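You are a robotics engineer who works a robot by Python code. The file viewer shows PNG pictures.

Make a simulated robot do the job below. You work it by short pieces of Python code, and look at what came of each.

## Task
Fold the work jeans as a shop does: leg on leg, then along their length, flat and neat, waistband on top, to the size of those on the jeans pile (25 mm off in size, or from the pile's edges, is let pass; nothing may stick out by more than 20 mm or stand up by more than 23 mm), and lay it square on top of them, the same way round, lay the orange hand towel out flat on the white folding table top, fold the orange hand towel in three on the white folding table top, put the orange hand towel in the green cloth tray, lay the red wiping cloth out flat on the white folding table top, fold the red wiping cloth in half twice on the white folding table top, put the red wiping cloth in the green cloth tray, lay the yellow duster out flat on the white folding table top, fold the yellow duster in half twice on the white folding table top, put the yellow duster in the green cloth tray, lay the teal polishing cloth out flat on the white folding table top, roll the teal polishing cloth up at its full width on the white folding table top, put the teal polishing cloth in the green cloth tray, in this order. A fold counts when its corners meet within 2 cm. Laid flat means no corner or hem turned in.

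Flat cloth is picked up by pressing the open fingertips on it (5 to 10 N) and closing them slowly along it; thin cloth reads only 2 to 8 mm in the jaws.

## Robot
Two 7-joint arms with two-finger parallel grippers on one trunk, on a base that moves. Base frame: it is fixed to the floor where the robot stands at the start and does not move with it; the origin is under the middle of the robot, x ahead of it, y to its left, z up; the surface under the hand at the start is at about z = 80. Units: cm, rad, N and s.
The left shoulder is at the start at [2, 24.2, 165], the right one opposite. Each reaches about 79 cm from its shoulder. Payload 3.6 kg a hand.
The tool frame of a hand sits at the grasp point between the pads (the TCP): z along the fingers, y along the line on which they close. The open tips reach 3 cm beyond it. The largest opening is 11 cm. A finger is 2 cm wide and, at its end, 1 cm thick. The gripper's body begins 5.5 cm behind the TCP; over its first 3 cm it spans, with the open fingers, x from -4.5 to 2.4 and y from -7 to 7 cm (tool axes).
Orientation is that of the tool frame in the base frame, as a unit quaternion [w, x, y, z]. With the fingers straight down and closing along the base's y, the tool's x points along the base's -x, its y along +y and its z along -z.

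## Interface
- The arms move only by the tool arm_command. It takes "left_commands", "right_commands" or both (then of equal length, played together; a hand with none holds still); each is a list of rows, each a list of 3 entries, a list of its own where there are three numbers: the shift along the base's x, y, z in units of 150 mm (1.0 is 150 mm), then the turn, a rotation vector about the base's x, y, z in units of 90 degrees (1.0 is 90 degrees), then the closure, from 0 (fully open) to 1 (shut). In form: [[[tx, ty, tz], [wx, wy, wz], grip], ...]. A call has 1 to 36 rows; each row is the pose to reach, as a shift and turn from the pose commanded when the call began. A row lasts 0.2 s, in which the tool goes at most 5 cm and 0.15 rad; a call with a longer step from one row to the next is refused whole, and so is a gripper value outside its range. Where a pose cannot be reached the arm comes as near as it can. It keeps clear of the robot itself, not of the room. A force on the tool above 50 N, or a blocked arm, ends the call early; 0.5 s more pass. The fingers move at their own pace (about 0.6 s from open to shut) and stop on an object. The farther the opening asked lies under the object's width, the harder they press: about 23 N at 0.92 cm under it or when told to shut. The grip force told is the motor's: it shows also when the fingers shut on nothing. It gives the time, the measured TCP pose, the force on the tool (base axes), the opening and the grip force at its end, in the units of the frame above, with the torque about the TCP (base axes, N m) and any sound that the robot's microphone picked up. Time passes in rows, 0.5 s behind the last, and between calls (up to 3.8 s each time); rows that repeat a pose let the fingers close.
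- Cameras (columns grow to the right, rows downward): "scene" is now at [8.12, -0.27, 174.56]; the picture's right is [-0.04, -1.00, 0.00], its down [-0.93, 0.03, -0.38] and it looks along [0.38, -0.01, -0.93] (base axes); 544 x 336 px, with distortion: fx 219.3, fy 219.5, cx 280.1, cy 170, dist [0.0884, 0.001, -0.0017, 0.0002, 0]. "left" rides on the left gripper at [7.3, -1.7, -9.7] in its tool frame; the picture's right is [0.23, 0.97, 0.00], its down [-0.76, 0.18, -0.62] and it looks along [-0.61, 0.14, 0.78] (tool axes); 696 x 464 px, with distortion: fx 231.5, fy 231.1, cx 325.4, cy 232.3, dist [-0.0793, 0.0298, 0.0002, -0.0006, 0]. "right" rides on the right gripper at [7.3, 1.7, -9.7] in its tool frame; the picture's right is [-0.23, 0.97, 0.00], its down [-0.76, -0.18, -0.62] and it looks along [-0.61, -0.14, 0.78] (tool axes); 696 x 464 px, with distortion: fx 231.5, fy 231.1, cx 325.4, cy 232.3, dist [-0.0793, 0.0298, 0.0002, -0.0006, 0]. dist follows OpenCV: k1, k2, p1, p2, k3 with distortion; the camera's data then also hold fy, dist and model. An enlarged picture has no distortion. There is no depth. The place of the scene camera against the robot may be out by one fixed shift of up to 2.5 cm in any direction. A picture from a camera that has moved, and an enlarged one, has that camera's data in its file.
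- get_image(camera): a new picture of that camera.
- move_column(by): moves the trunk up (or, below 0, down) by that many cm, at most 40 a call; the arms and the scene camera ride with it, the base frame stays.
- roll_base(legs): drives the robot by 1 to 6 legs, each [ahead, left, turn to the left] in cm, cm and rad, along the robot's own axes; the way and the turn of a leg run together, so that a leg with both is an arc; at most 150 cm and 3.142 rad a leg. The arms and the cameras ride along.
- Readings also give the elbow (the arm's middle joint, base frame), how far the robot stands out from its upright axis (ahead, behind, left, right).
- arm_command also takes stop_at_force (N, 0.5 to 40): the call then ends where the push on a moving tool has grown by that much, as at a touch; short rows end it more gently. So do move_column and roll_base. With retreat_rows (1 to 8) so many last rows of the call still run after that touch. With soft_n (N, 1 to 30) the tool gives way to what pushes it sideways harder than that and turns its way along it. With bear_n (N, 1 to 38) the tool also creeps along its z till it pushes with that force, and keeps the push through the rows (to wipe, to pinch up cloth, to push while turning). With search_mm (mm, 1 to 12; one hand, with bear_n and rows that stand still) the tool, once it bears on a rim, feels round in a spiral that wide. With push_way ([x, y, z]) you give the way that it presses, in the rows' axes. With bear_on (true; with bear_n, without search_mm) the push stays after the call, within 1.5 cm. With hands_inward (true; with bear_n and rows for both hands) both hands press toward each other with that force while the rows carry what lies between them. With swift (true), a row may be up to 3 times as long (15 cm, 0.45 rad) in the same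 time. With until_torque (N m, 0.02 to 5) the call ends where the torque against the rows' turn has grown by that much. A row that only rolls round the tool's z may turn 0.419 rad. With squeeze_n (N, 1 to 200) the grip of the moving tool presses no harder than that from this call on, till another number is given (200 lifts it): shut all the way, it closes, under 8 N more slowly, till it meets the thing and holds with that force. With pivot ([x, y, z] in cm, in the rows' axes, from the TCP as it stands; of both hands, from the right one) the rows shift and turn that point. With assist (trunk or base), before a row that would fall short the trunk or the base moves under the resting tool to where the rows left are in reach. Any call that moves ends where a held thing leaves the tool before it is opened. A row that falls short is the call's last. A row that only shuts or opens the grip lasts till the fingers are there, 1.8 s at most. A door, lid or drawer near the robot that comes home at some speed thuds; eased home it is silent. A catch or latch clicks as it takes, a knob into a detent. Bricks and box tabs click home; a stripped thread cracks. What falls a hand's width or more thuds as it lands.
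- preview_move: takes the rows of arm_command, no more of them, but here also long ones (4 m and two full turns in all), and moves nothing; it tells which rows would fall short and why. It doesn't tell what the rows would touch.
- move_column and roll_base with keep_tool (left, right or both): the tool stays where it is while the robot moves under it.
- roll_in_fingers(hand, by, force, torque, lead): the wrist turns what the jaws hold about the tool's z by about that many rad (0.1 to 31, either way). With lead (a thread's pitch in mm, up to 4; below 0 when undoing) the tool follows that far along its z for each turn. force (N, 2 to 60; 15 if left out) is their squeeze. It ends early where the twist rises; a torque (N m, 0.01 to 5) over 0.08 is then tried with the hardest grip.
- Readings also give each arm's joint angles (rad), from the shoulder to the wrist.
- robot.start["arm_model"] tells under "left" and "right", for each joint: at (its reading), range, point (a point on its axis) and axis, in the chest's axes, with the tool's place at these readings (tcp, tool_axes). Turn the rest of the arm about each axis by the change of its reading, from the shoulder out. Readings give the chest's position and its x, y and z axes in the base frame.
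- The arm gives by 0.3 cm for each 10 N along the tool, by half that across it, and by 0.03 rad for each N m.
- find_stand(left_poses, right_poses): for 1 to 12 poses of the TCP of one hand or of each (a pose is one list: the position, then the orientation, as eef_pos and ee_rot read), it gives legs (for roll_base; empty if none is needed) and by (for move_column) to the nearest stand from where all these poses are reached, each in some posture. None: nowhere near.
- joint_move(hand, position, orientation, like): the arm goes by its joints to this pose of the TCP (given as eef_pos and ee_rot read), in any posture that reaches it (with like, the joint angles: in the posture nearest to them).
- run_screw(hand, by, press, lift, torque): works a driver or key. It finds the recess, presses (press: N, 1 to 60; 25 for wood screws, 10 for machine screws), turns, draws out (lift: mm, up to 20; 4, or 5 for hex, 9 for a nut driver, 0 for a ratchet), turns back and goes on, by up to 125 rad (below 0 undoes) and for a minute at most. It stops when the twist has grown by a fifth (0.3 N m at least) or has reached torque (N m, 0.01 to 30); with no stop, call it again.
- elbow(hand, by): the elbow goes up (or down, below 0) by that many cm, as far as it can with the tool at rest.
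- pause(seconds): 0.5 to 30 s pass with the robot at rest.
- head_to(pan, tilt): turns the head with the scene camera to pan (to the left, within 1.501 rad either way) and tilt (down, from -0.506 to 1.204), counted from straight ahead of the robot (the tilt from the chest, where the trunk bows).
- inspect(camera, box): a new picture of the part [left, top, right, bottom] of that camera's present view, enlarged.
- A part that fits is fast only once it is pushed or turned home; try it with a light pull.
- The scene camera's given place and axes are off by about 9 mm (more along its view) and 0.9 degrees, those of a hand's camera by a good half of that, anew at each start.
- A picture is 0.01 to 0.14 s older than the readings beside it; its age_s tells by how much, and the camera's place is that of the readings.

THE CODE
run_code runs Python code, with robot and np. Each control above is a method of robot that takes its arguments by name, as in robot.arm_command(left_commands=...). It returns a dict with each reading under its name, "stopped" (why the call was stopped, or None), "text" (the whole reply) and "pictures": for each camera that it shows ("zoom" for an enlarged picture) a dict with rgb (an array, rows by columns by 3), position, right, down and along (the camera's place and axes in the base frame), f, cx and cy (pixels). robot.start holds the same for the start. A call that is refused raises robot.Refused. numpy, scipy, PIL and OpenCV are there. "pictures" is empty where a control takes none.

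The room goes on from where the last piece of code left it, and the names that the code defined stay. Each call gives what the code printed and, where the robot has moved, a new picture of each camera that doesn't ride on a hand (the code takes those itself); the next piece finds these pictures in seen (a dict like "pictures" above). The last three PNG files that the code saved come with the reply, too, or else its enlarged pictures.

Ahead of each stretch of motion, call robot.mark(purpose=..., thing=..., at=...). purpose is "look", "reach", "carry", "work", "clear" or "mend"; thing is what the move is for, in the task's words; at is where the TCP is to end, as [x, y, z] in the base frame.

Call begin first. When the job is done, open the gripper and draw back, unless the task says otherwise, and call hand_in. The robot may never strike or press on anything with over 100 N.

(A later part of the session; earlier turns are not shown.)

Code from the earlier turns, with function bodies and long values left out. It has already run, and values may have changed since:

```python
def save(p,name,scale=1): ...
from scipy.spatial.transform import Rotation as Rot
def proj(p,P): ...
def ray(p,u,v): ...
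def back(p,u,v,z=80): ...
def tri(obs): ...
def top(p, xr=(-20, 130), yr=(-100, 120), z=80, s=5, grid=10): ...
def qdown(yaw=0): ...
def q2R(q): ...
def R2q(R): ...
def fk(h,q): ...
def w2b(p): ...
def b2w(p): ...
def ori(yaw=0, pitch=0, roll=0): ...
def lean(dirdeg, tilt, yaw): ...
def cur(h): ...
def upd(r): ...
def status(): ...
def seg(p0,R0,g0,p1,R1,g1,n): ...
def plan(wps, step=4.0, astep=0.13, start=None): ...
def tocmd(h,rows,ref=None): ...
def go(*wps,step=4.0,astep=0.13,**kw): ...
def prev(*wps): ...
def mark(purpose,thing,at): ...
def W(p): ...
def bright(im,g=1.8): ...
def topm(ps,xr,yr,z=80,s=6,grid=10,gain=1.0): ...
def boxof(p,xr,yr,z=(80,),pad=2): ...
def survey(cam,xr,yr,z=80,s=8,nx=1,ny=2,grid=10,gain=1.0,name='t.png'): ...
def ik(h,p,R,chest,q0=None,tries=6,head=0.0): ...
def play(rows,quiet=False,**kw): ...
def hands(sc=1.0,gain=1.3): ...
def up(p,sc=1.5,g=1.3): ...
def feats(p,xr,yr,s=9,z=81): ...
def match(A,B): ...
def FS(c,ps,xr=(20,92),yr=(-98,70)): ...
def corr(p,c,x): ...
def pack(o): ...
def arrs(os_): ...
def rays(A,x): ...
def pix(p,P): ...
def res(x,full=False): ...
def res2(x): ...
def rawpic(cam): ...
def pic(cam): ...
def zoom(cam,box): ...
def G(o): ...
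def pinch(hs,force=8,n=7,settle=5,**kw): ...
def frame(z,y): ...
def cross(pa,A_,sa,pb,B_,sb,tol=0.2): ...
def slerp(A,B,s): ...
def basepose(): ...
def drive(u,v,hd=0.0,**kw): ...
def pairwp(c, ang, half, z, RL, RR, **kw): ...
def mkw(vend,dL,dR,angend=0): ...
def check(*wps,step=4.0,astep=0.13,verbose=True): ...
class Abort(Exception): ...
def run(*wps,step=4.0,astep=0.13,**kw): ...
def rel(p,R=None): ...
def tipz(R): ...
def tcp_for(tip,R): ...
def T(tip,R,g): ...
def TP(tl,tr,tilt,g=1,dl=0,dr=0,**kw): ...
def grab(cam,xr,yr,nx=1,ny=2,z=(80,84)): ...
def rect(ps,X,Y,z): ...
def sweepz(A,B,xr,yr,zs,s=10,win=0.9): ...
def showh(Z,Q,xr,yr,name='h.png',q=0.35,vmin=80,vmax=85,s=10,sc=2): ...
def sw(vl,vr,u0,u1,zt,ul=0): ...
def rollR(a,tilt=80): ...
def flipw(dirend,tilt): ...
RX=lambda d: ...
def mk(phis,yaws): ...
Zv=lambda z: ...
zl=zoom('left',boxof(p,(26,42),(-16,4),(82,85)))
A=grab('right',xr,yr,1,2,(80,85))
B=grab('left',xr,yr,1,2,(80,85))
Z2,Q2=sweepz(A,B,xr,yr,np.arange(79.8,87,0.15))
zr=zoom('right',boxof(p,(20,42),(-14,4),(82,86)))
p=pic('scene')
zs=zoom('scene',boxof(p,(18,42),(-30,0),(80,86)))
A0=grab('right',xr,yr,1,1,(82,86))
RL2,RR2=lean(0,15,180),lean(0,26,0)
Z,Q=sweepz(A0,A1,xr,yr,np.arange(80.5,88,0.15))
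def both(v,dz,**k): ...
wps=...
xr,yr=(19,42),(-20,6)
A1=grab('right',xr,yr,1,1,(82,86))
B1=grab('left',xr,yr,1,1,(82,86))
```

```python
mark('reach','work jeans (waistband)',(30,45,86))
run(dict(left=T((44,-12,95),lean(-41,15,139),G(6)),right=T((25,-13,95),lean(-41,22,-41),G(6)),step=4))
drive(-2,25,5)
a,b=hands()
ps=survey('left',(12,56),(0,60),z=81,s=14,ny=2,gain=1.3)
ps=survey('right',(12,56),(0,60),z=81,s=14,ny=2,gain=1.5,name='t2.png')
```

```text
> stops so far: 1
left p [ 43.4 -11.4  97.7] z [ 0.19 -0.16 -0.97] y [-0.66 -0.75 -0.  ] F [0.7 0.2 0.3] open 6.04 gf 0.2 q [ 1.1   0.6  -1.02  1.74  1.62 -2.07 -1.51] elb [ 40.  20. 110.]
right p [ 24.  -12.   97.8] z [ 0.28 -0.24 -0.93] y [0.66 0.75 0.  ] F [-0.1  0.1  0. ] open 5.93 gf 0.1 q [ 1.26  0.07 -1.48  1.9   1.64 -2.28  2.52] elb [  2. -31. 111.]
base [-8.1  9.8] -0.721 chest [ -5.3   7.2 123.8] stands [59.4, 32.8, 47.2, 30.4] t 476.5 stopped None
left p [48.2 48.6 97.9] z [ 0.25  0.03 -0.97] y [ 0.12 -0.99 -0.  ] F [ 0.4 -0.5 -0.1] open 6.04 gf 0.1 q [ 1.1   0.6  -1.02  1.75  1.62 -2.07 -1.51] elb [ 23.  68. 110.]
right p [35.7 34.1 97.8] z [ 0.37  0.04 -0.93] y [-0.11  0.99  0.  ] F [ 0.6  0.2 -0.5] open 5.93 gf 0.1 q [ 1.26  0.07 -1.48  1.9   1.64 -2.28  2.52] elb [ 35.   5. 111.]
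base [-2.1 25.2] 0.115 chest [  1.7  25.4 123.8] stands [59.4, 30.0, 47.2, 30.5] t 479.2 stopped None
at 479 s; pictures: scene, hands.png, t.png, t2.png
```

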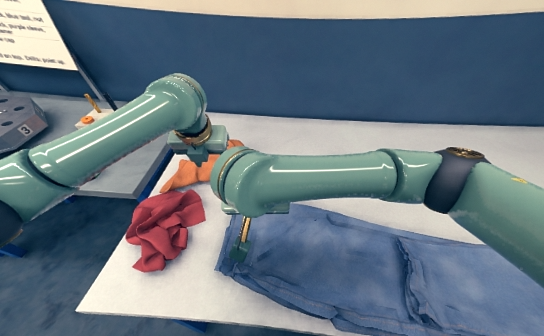

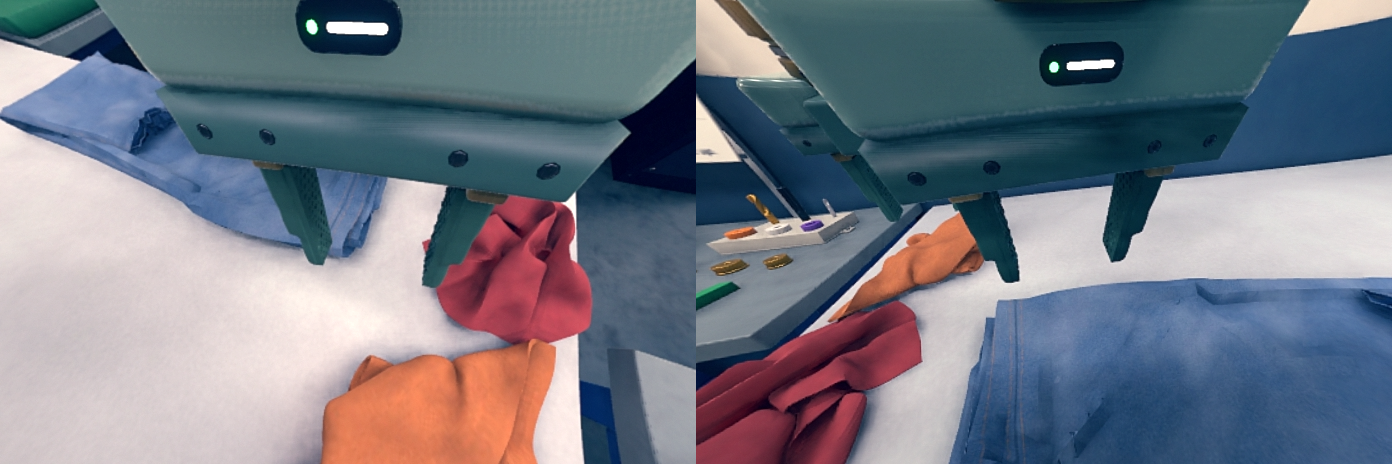

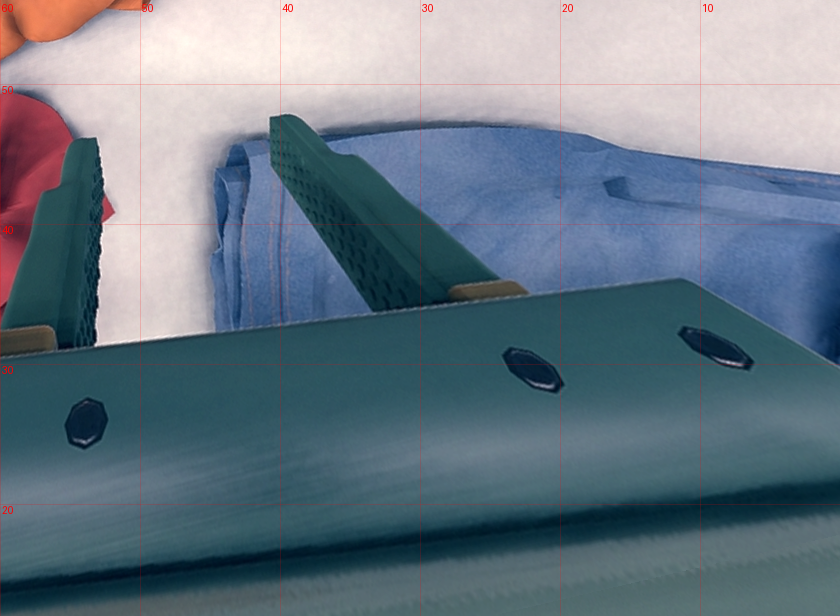

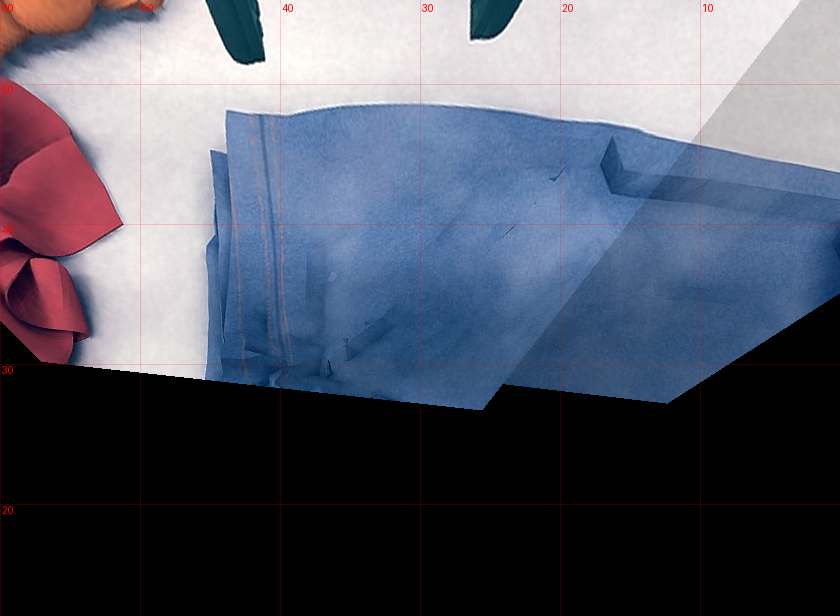

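```python
ps=survey('scene',(12,56),(-10,60),z=81,s=14,ny=2,gain=1.3)
p=pic('scene'); zs=zoom('scene',boxof(p,(20,40),(28,48),(80,84))); up(zs,2,1.3).save('a.png')
p=pic('left'); zl=zoom('left',boxof(p,(33,50),(34,48),(80,83))); up(zl,1.5,1.4).rotate(180).save('c.png')
```

```text
at 479 s; pictures: t.png, a.png, c.png
```

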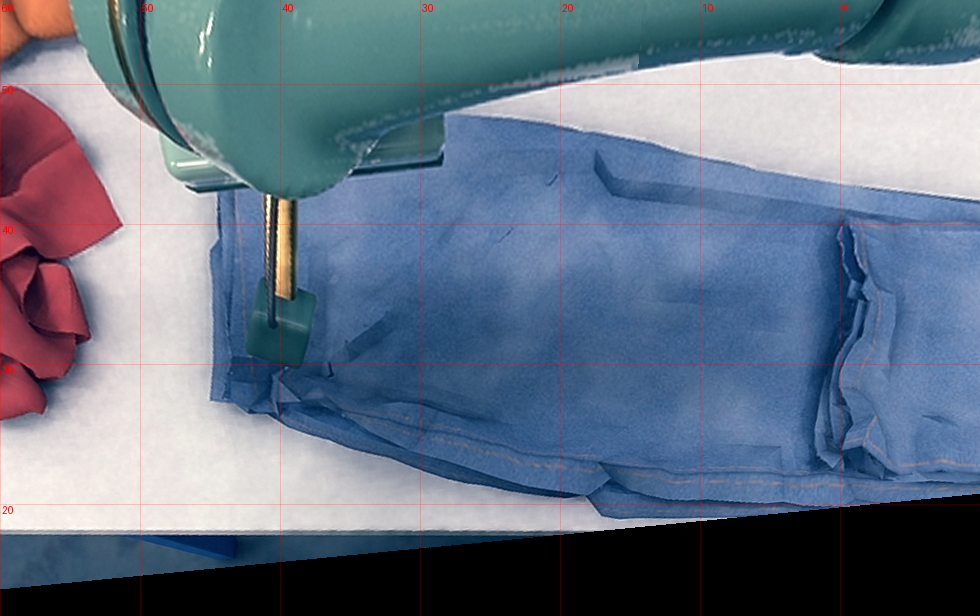

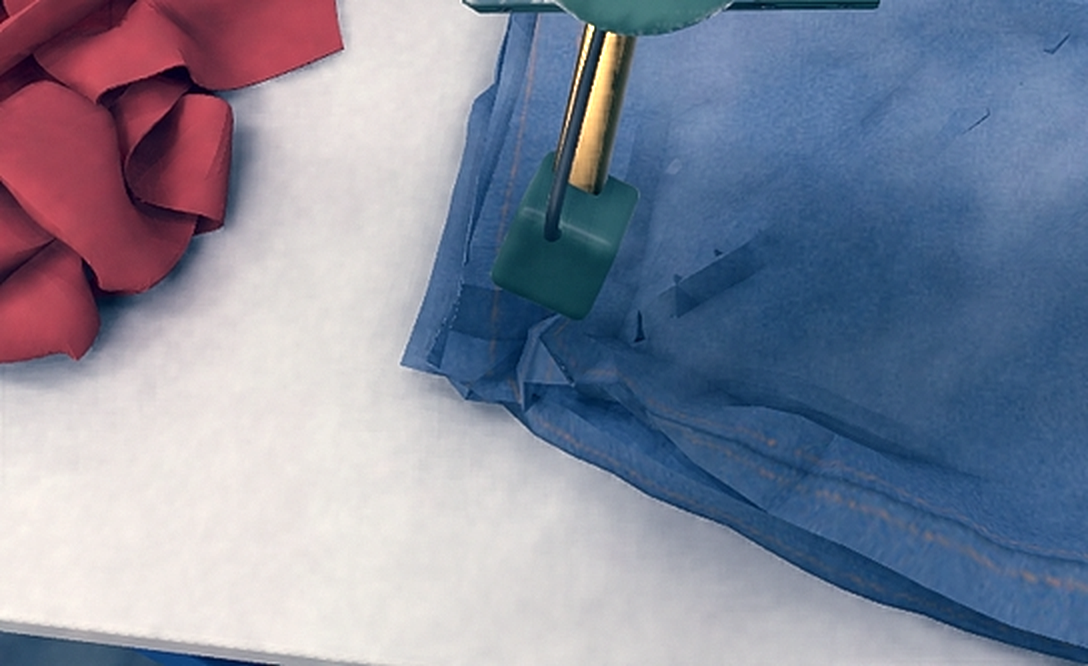

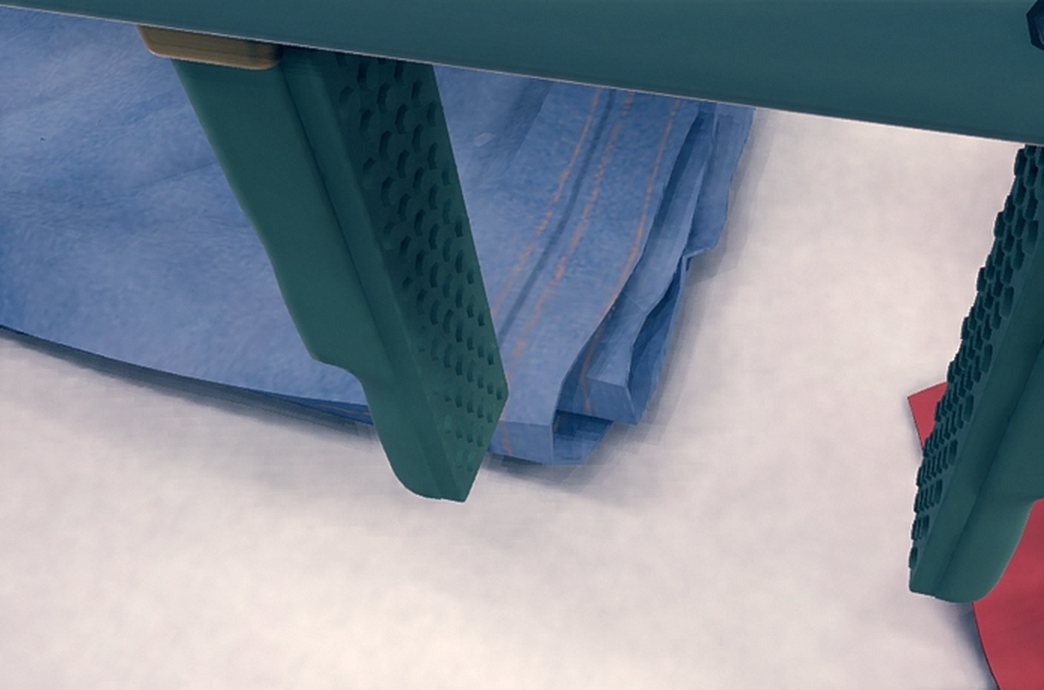

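```python
RX=lambda d: Rot.from_euler('x',d,degrees=True)
RL=RX(-9)*lean(0,20,180); RR=RX(-9)*lean(0,24,0)
print(RL.as_matrix().T.round(2),RR.as_matrix().T.round(2))
def wp(v,z,g,ul=42.9,ur=29.8,rl=None,rr=None,**k): return dict(left=T((ul,v,z),rl or RL,g),right=T((ur,v,z),rr or RR,g),**k)
RLe=RX(15)*lean(0,24,180); RRe=RX(15)*lean(0,24,0)
print(check(wp(43.6,86,G(5)),wp(43.3,81,G(5)),wp(41,81,1),wp(29,99,1),wp(15,85,1,41.7,28.6,RLe,RRe)))
```

```text
[[ 0.94  0.05  0.34]
 [-0.   -0.99  0.16]
 [ 0.34 -0.15 -0.93]] [[-0.91 -0.06 -0.4 ]
 [-0.    0.99 -0.16]
 [ 0.41 -0.14 -0.9 ]]
PREVIEW(19 rows): left hand would fall short: row 14 (row 14: the arm would meet the other arm; short by 1.0 cm and 0.017 rad; the last pose is in reach with the trunk moved by -35.0 cm; with assist the robot looks for a place from which the rows are in reach)
right hand would fall short: row 13, 14 (row 13: the arm would meet the robot's body; short by 2.5 cm and 0.0 rad; another posture of the arm reaches the last pose; with assist the robot looks for a place from which the rows are in reach)
False
at 479 s; pictures: scene
```

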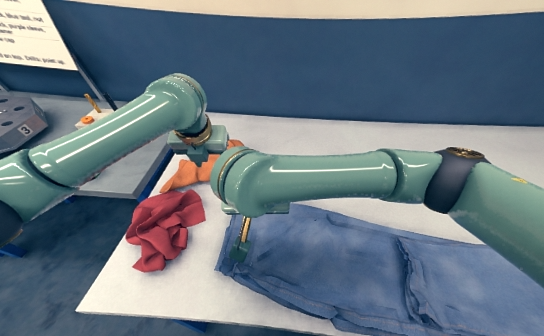

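```python
RL=RX(-9)*lean(0,12,180); RR=RX(-9)*lean(0,17,0)
RLm=RX(0)*lean(0,4,180); RRm=RX(0)*lean(0,9,0)
RLe=RX(15)*lean(0,12,180); RRe=RX(15)*lean(0,17,0)
print(check(wp(43.6,86,G(5)),wp(43.3,81,G(5)),wp(41,81,1),wp(29,99,1,rl=RLm,rr=RRm),wp(15,85,1,41.7,28.6,RLe,RRe)))
```

```text
PREVIEW(19 rows): left hand would fall short: row 19 (row 19: joint 2 at its end (1 is at the shoulder); short by 1.4 cm and 0.017 rad; the last pose is in reach with the trunk moved by -35.0 cm; with assist the robot looks for a place from which the rows are in reach)
right hand would fall short: row 15, 16, 17 (row 15: the arm would meet the robot's body; short by 2.7 cm and 0.035 rad; another posture of the arm reaches the last pose; with assist the robot looks for a place from which the rows are in reach)
False
at 479 s; pictures: scene
```

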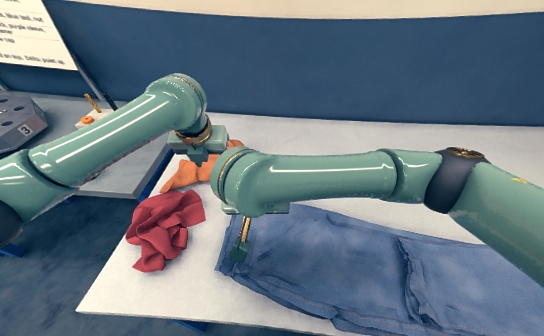

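```python
def virt(w,bu,bv,hd):
    u0,v0,a0=basepose(); Rz=Rot.from_euler('z',a0-np.radians(hd)); o=dict(w)
    for h in('left','right'):
        if h in w and len(w[h]) and w[h][0] is not None:
            p,R,g=w[h]; o[h]=(Rz.apply(np.asarray(p,float)-[bu,bv,0])+[u0,v0,0],Rz*R,g)
    return o
for bu,bv,hd,t1,t2,rl in [(-5,-18.5,0,18,22,5),(-6,-18.5,-5,18,22,8),(-4,-18.5,-5,12,16,8),(-5,-18.5,6.6,24,26,0)]:
    a_,b_=lean(0,t1-6,180),lean(0,t2-6,0)
    seq=[virt(wp(-14,98,1,42.3,29.2,a_,b_),bu,bv,hd),virt(wp(-28.5,85,1,41.7,28.6,RX(rl)*lean(0,t1,180),RX(rl)*lean(0,t2,0)),bu,bv,hd)]
    print(bu,bv,hd,[np.round(seq[0][h][0],1) for h in('left','right')],check(*seq))
```

```text
-5 -18.5 0 [array([ 43.8,  35.1, 100.9]), array([ 30.6,  33.5, 100.9])] True
-6 -18.5 -5 [array([ 43.7,  39.2, 100.9]), array([ 30.7,  36.6, 100.9])] True
-4 -18.5 -5 [array([ 42.1,  38.9, 101. ]), array([ 29. ,  36.2, 101. ])] True
-5 -18.5 6.6 [array([ 44.3,  29.7, 100.9]), array([ 31.1,  29.7, 100.8])] True
at 479 s; pictures: scene
```

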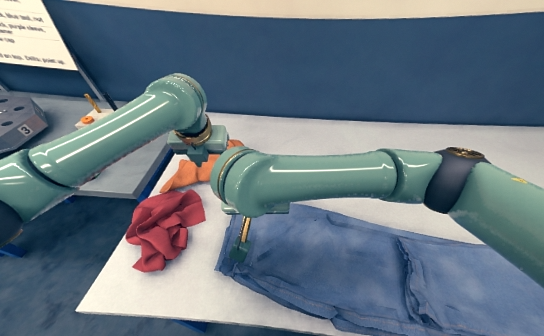

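```python
RLm,RRm=lean(0,16,180),lean(0,19,0); RLe,RRe=lean(0,24,180),lean(0,26,0)
seq=[wp(43.6,86,G(5)),wp(43.3,81,G(5)),wp(41,81,1),wp(30,98,1,45,31.9,RLm,RRm),virt(wp(-28.7,85,1,41.7,28.6,RLe,RRe),-5.4,-18.5,6.6)]
if check(*seq):
    mark('reach','work jeans (waistband)',(29,43.6,84))
    run(wp(43.8,86,G(5),42.2,29.0,step=3.5),wp(43.5,82.3,G(5),42.6,29.4,step=2))
    p=pic('right'); zr=zoom('right',[220,130,450,300]); up(zr,1.3,1.8).rotate(180).save('b.png')
    p=pic('left'); zl=zoom('left',[220,130,450,300]); up(zl,1.3,1.4).rotate(180).save('c.png')
```

```text
> stops so far: 1
left p [41.9 43.9 85.2] z [ 0.2  -0.15 -0.97] y [-0.   -0.99  0.16] F [ 0.2 -1.5  0.1] open 5.01 gf 0.0 q [ 0.77  0.6  -1.03  1.78  1.32 -1.67 -1.77] elb [ 17.  67. 103.]
right p [28.5 44.  85. ] z [ 0.29 -0.16 -0.94] y [ 0.    0.99 -0.16] F [-0.2 -0.6  1.4] open 4.96 gf 0.1 q [ 1.03 -0.39 -1.7   1.22  1.44 -2.13  2.48] elb [ 27.  18. 107.]
base [-2.1 25.2] 0.113 chest [  1.6  25.5 123.8] stands [53.7, 30.0, 47.1, 31.1] t 480.9 stopped None
at 481 s; pictures: scene, b.png, c.png
```

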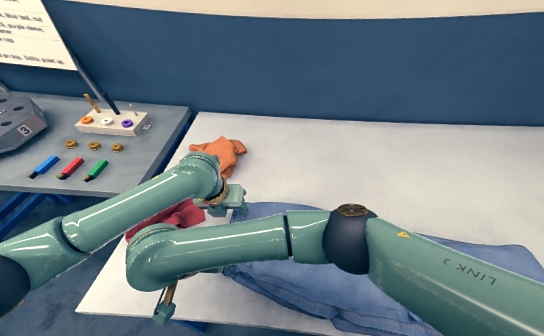

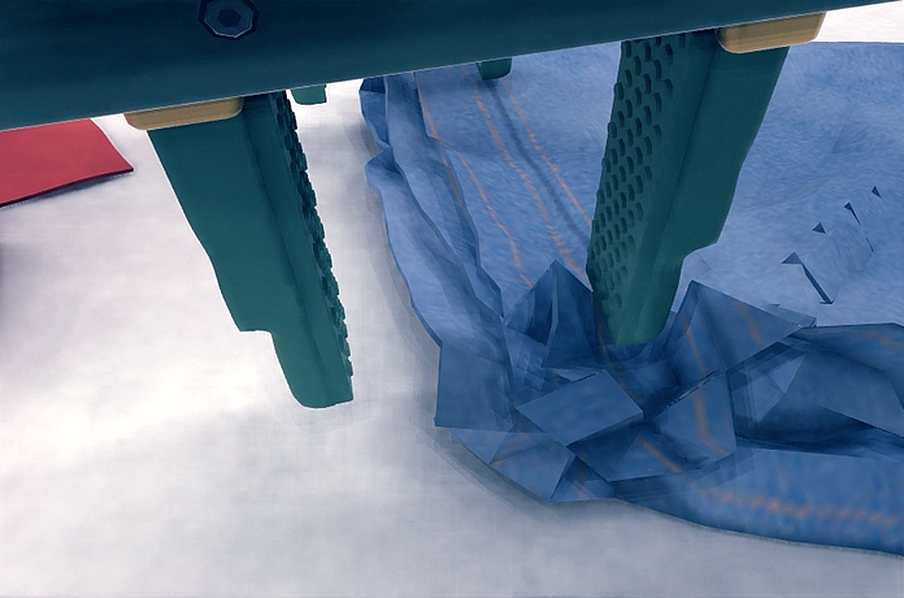

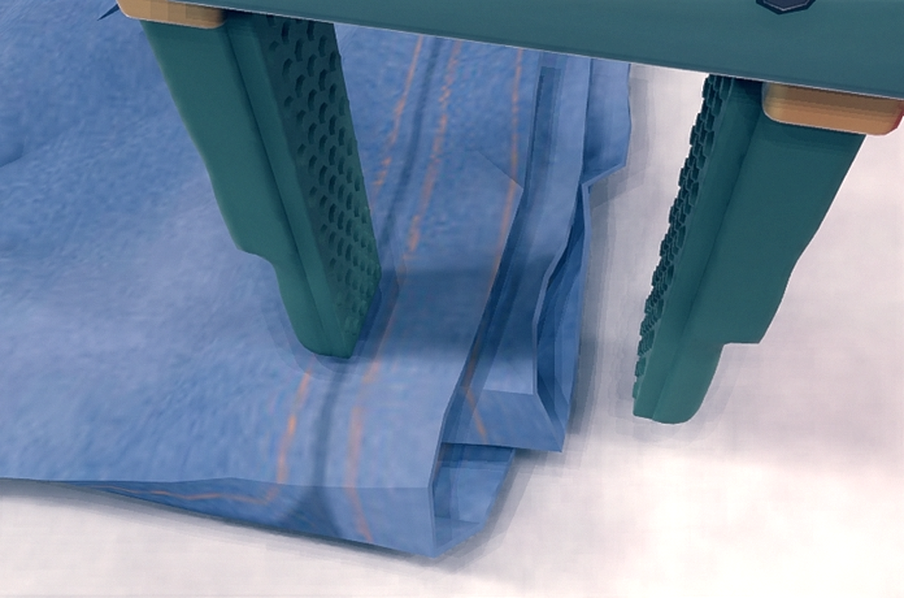

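```python
run(wp(43.4,81.5,G(5),42.7,30.3,step=1),quiet=True)
pl,_=cur('left'); pr,_=cur('right'); d=np.array([0,-0.99,0.16])*1.8
go(dict(left=(),right=(),n=5),dict(left=(pl+d,None,G(1.2)),right=(pr+d,None,G(1.2)),n=7),dict(left=(None,None,1),right=(None,None,1),n=2),dict(left=(),right=(),n=2),bear_n=8)
p=pic('right'); zr=zoom('right',[220,130,450,300]); up(zr,1.3,1.8).rotate(180).save('b.png')
p=pic('left'); zl=zoom('left',[220,130,450,300]); up(zl,1.3,1.4).rotate(180).save('c.png')
```

```text
> stops so far: 1
  > stops so far: 1
left p [42.3 42.  83.9] z [ 0.22 -0.15 -0.96] y [ 0.01 -0.99  0.16] F [-2.4  2.1 10. ] open 0.77 gf 21.9 q [ 0.77  0.54 -1.06  1.74  1.25 -1.65 -1.76] elb [ 18.  66. 102.]
right p [29.8 42.1 83.8] z [ 0.3  -0.14 -0.94] y [-0.    0.99 -0.15] F [2.7 1.2 8.2] open 1.03 gf 22.5 q [ 1.03 -0.31 -1.7   1.29  1.4  -2.09  2.45] elb [ 28.  16. 106.]
base [-2.1 25.2] 0.113 chest [  1.5  25.5 123.9] stands [53.6, 30.0, 45.5, 30.9] t 485.4 stopped None
at 485 s; pictures: scene, b.png, c.png
```

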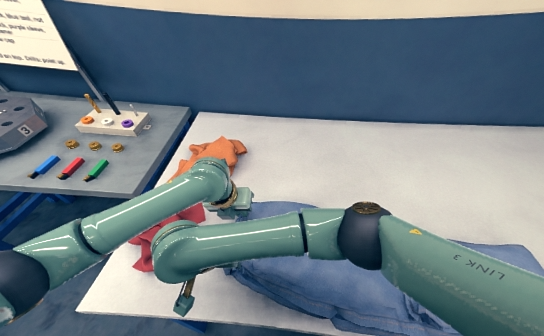

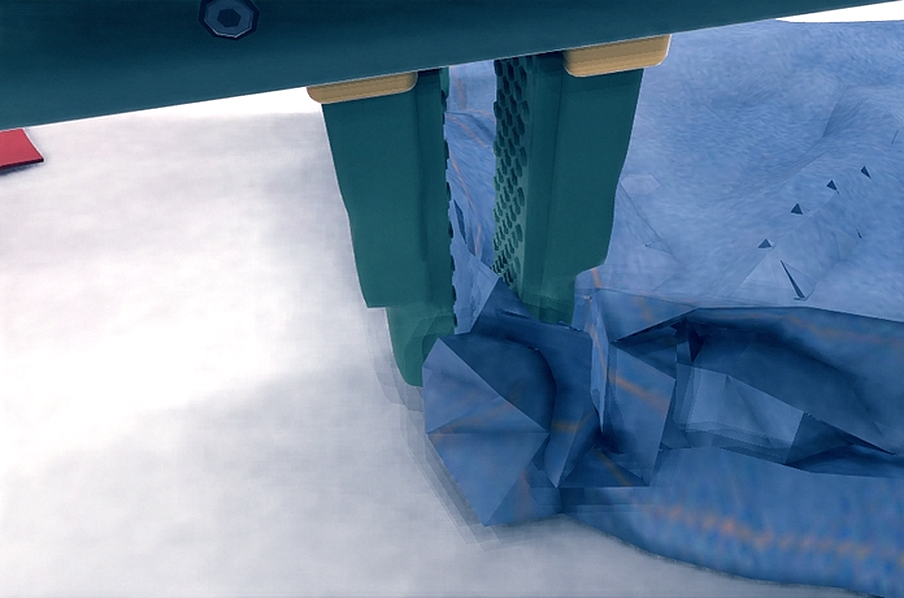

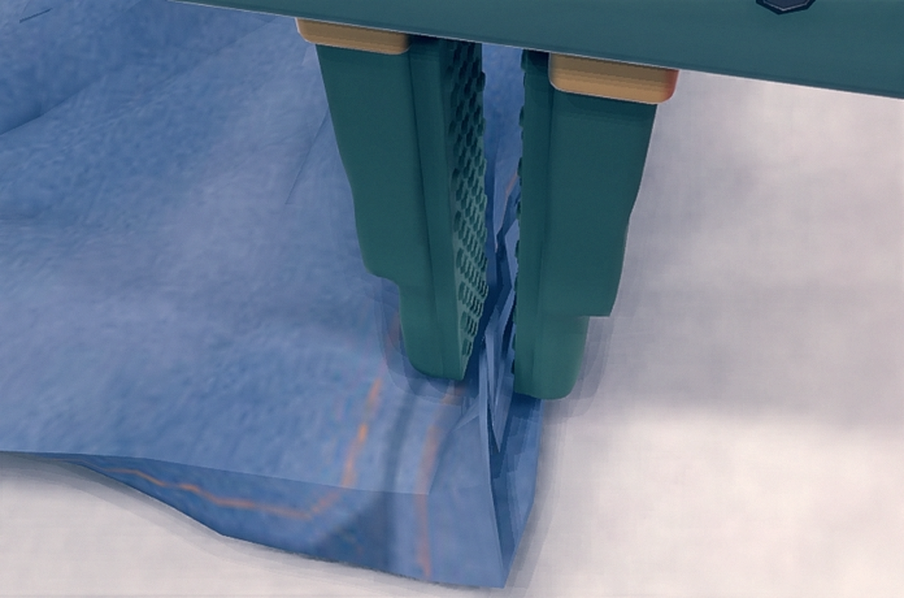

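```python
mark('work','work jeans (fold waist over)',(28,-28,88))
def wq(v,z,du=0,rl=None,rr=None,g=1,**k): return dict(left=T((43.0+du,v,z),rl or RL,g),right=T((30.6+du,v+0.1,z),rr or RR,g),**k)
run(wq(41.0,84,0,step=1.5),wq(37.5,90,0.6,RX(-6)*lean(0,13,180),RX(-6)*lean(0,17,0),step=2.5))
a,b=hands()
p=pic('right'); zr=zoom('right',[150,40,500,300]); up(zr,1.3,1.8).rotate(180).save('b.png')
p=pic('left'); zl=zoom('left',[150,40,500,300]); up(zl,1.3,1.4).rotate(180).save('c.png')
```

```text
> stops so far: 1
left p [42.9 37.8 92.5] z [ 0.22 -0.1  -0.97] y [-0.   -0.99  0.1 ] F [ 0.3  0.3 -0.6] open 0.55 gf 16.5 q [ 0.97  0.45 -1.12  1.84  1.48 -1.97 -1.44] elb [ 23.  63. 106.]
right p [30.3 37.7 92.7] z [ 0.28 -0.1  -0.95] y [-0.    0.99 -0.1 ] F [-0.2 -0.2  0.5] open 0.93 gf 20.1 q [ 1.22 -0.14 -1.62  1.7   1.73 -2.31  2.73] elb [ 32.  12. 110.]
base [-2.1 25.2] 0.113 chest [  1.6  25.4 124. ] stands [53.7, 30.0, 42.3, 30.1] t 487.1 stopped None
at 487 s; pictures: scene, hands.png, b.png, c.png
```

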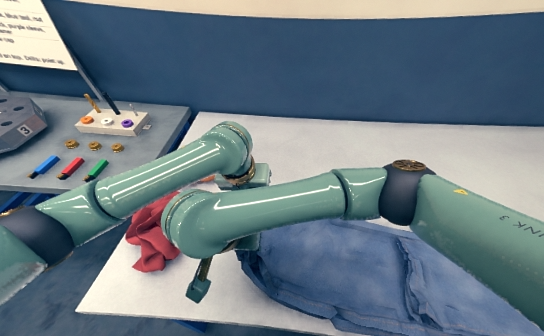

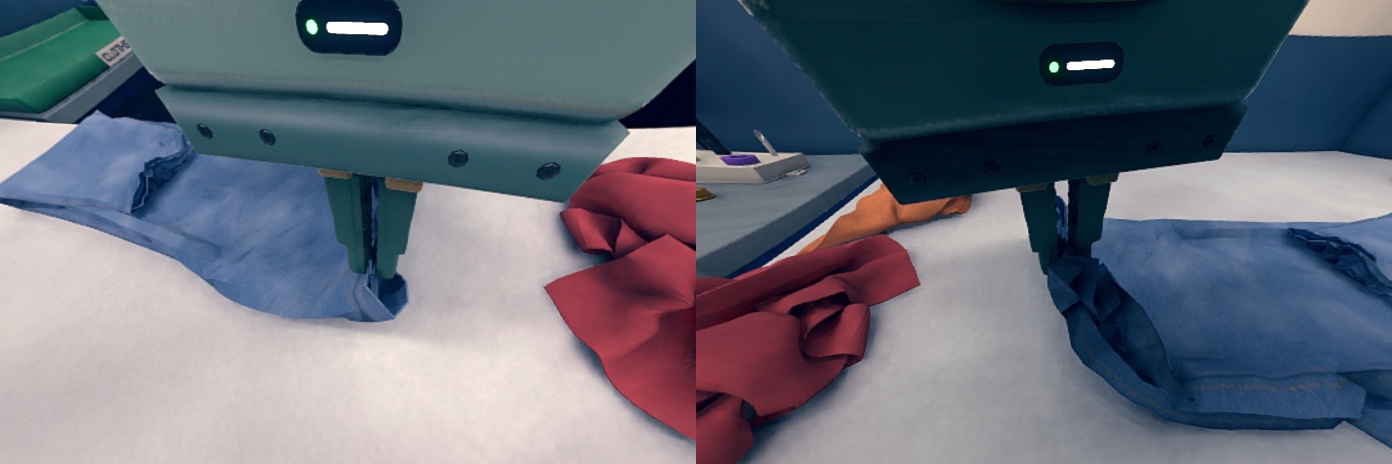

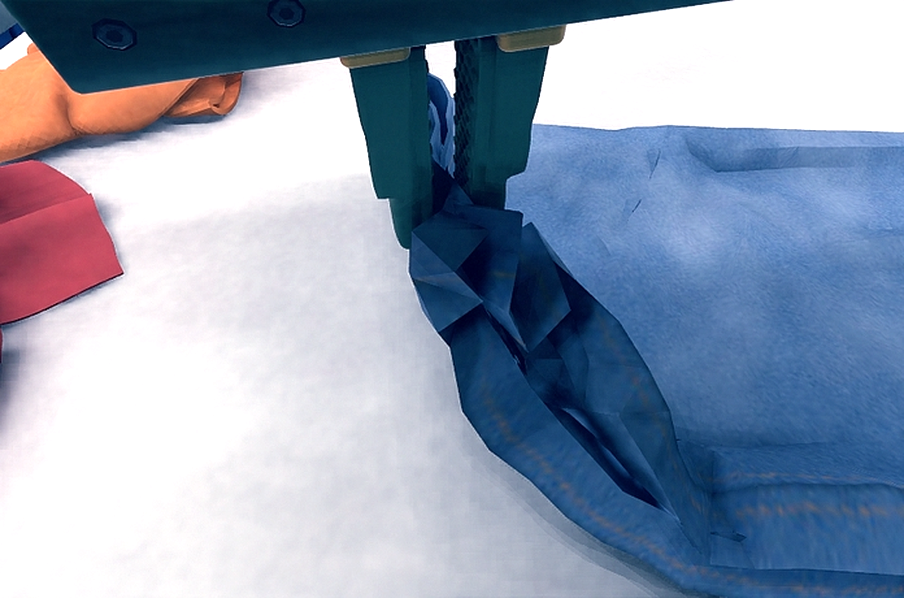

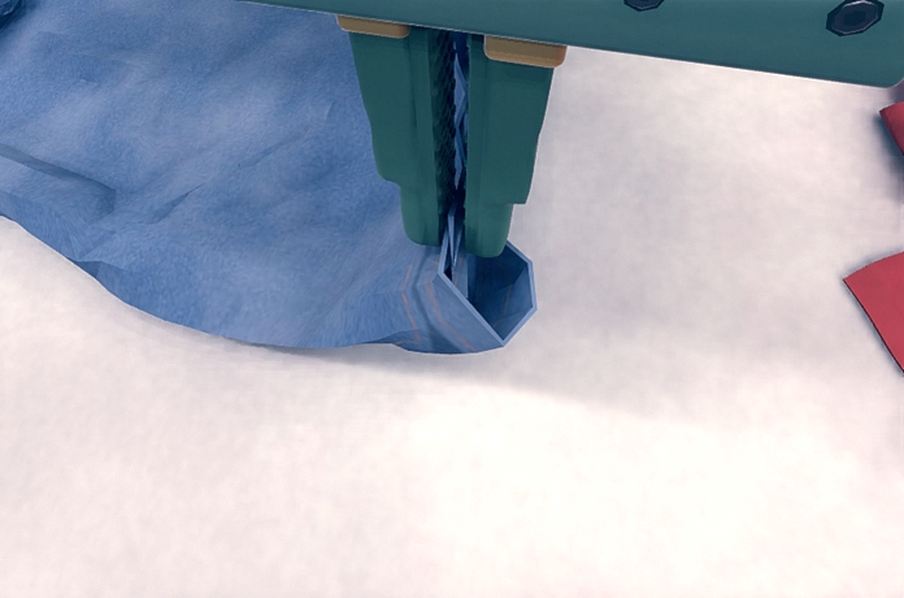

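```python
run(wq(30,100,1.6,RLm,RRm,step=3),quiet=True)
u0,v0,a0=basepose(); drive(-5.3,-18.3,np.degrees(a0))
a,b=hands()
p=pic('right'); zr=zoom('right',[150,0,640,300]); up(zr,1.5,1.8).rotate(180).save('b.png')
```

```text
> stops so far: 1
left p [ 40.3 -12.8 103. ] z [ 0.28 -0.01 -0.96] y [-0.   -1.    0.01] F [-0.8  0.8 -1.1] open 0.52 gf 15.0 q [ 1.3   0.21 -1.23  1.78  1.79 -2.26 -1.05] elb [ 26.  14. 113.]
right p [ 27.6 -12.7 102.5] z [ 0.32 -0.   -0.95] y [-0.  1. -0.] F [ 0.6  1.5 -0.8] open 0.93 gf 19.7 q [ 1.55  0.13 -1.58  2.13  1.95 -2.22  2.86] elb [ 34. -39. 120.]
base [ -5.7 -17.4] 0.104 chest [ -1.8 -17.3 123.9] stands [52.9, 30.9, 33.9, 31.5] t 492.0 stopped None
at 492 s; pictures: scene, hands.png, b.png
```

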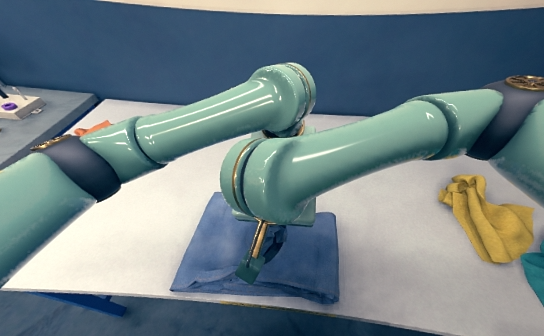

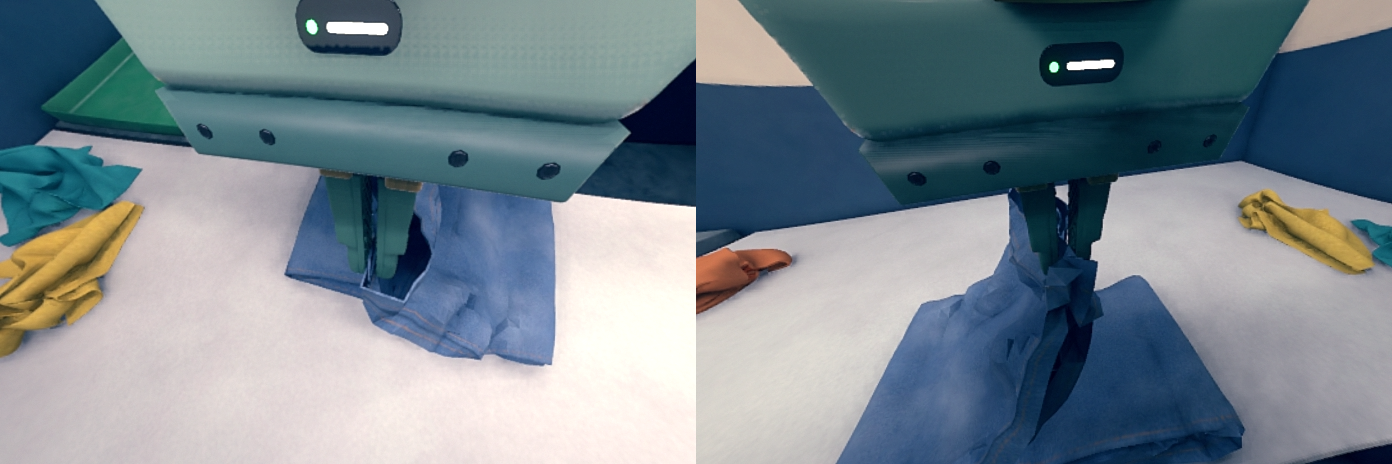

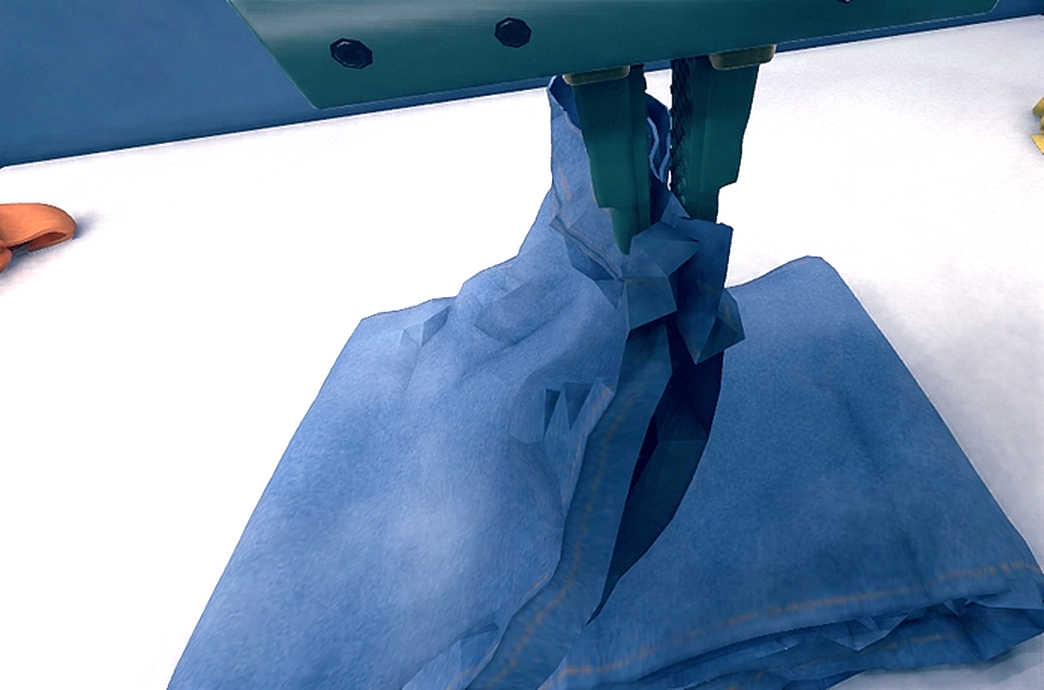

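```python
run(wq(-20,95,-1.5,lean(0,20,180),lean(0,23,0),step=2.5),wq(-26.5,88.5,-1.3,RLe,RRe,step=2.5))
a,b=hands()
ps=survey('scene',(12,56),(-40,20),z=82.5,s=14,ny=2,gain=1.3)
ps=survey('left',(12,56),(-40,20),z=82.5,s=14,ny=2,gain=1.3,name='t2.png')
```

```text
> stops so far: 1
left p [ 40.4 -26.5  91.2] z [ 0.41 -0.   -0.91] y [-0. -1. -0.] F [-0.8  1.6 -0.3] open 0.52 gf 15.3 q [ 1.11 -0.18 -1.44  1.34  1.16 -1.89 -1.2 ] elb [ 24.   1. 108.]
right p [ 28.1 -26.3  91.2] z [ 0.44  0.01 -0.9 ] y [-0.01  1.    0.  ] F [ 0.   0.1 -0.9] open 0.93 gf 19.8 q [ 1.2   0.61 -1.78  2.4   1.25 -2.12  2.64] elb [ 28. -54. 111.]
base [ -5.7 -17.4] 0.104 chest [ -1.8 -17.4 123.8] stands [49.5, 30.9, 30.4, 46.3] t 494.5 stopped None
at 495 s; pictures: scene, hands.png, t.png, t2.png
```

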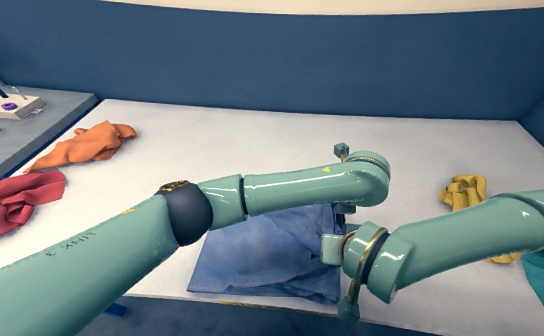

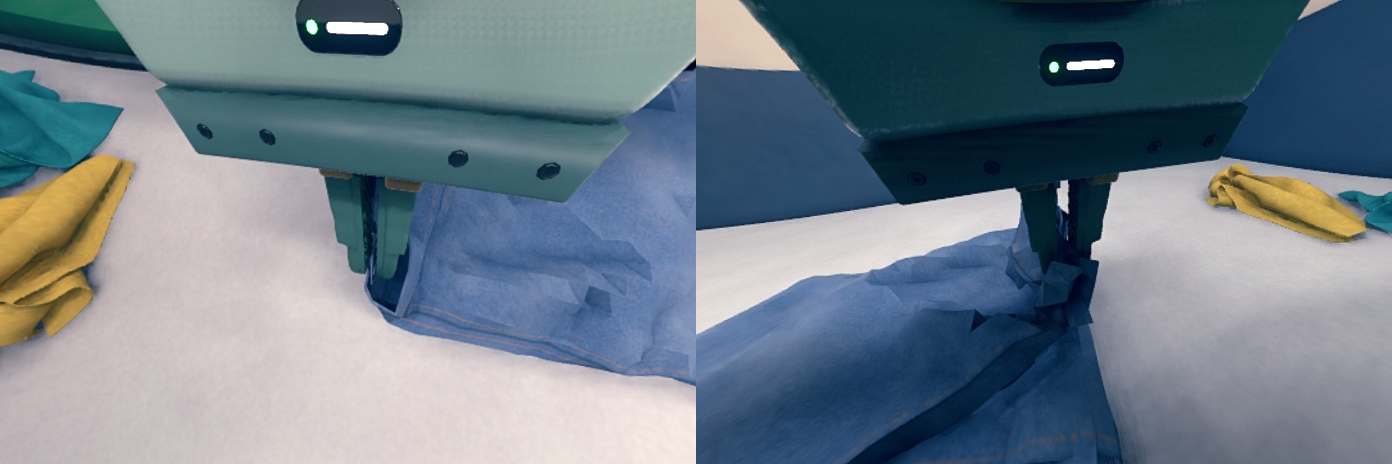

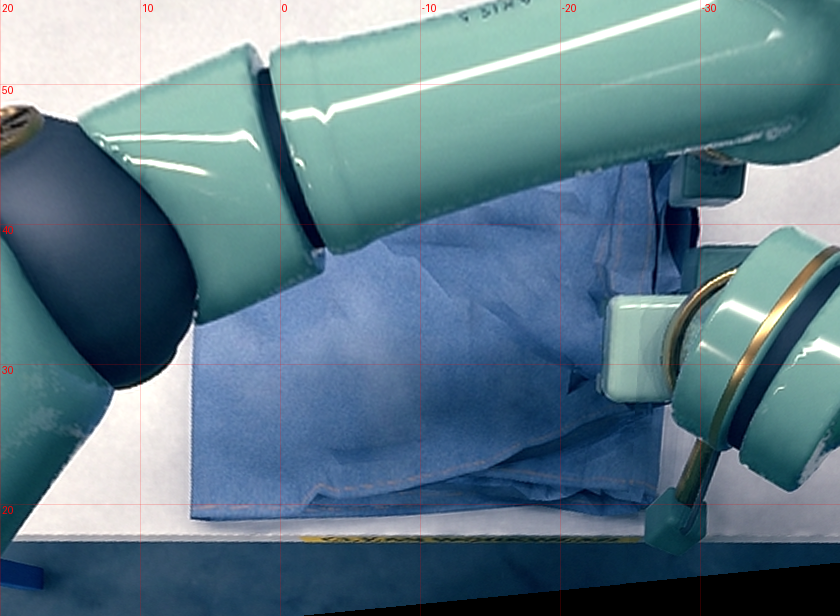

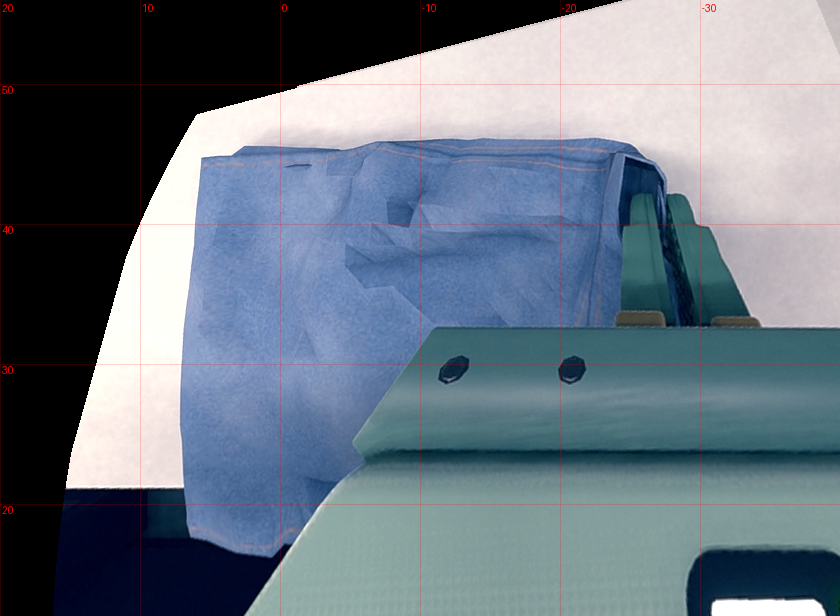

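```python
RLf,RRf=RX(-3)*lean(0,26,180),RX(-3)*lean(0,28,0)
w=[wq(-29.3,85.3,-1.3,RLf,RRf,step=1.5),wq(-29.6,85.0,-1.3,RLf,RRf,g=G(2.2),n=3),wq(-32.5,84.8,-1.3,RX(-7)*RLf,RX(-7)*RRf,g=G(2.2),step=1.5),wq(-33,92,-1.3,RX(-9)*RLf,RX(-9)*RRf,g=G(2.2),step=3)]
print(check(*w))
```

```text
PREVIEW(11 rows): right hand would fall short: row 11 (row 11: joint 4 at its end (1 is at the shoulder); short by 0.5 cm and 0.0 rad; the last pose is in reach with the trunk moved by 5.0 cm; with assist the robot looks for a place from which the rows are in reach)
False
at 495 s; pictures: scene
```

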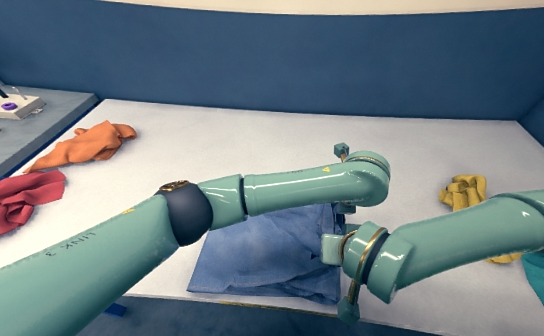

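```python
run(w[0],quiet=True); status()
ps=survey('left',(12,56),(-40,20),z=82.5,s=14,ny=2,gain=1.3,name='t2.png')
ps=survey('scene',(12,56),(-40,20),z=82.5,s=14,ny=2,gain=1.3)
a,b=hands()
```

```text
> stops so far: 1
left p [ 40.4 -29.1  87.9] z [ 0.43 -0.04 -0.9 ] y [ 0.   -1.    0.05] F [-1.1  1.3  0. ] open 0.51 gf 15.3 q [ 1.06 -0.25 -1.49  1.21  1.03 -1.7  -1.25] elb [ 23.  -1. 107.]
right p [ 27.8 -29.1  88.2] z [ 0.47 -0.05 -0.88] y [ 0.    1.   -0.05] F [ 0.6  1.  -0.5] open 0.88 gf 19.3 q [ 1.13  0.67 -1.85  2.38  1.1  -2.1   2.61] elb [ 26. -56. 109.]
base [ -5.7 -17.4] 0.104 chest [ -1.8 -17.4 123.8] stands [48.9, 30.9, 30.7, 48.1] t 495.7 stopped None
at 496 s; pictures: scene, t2.png, t.png, hands.png
```

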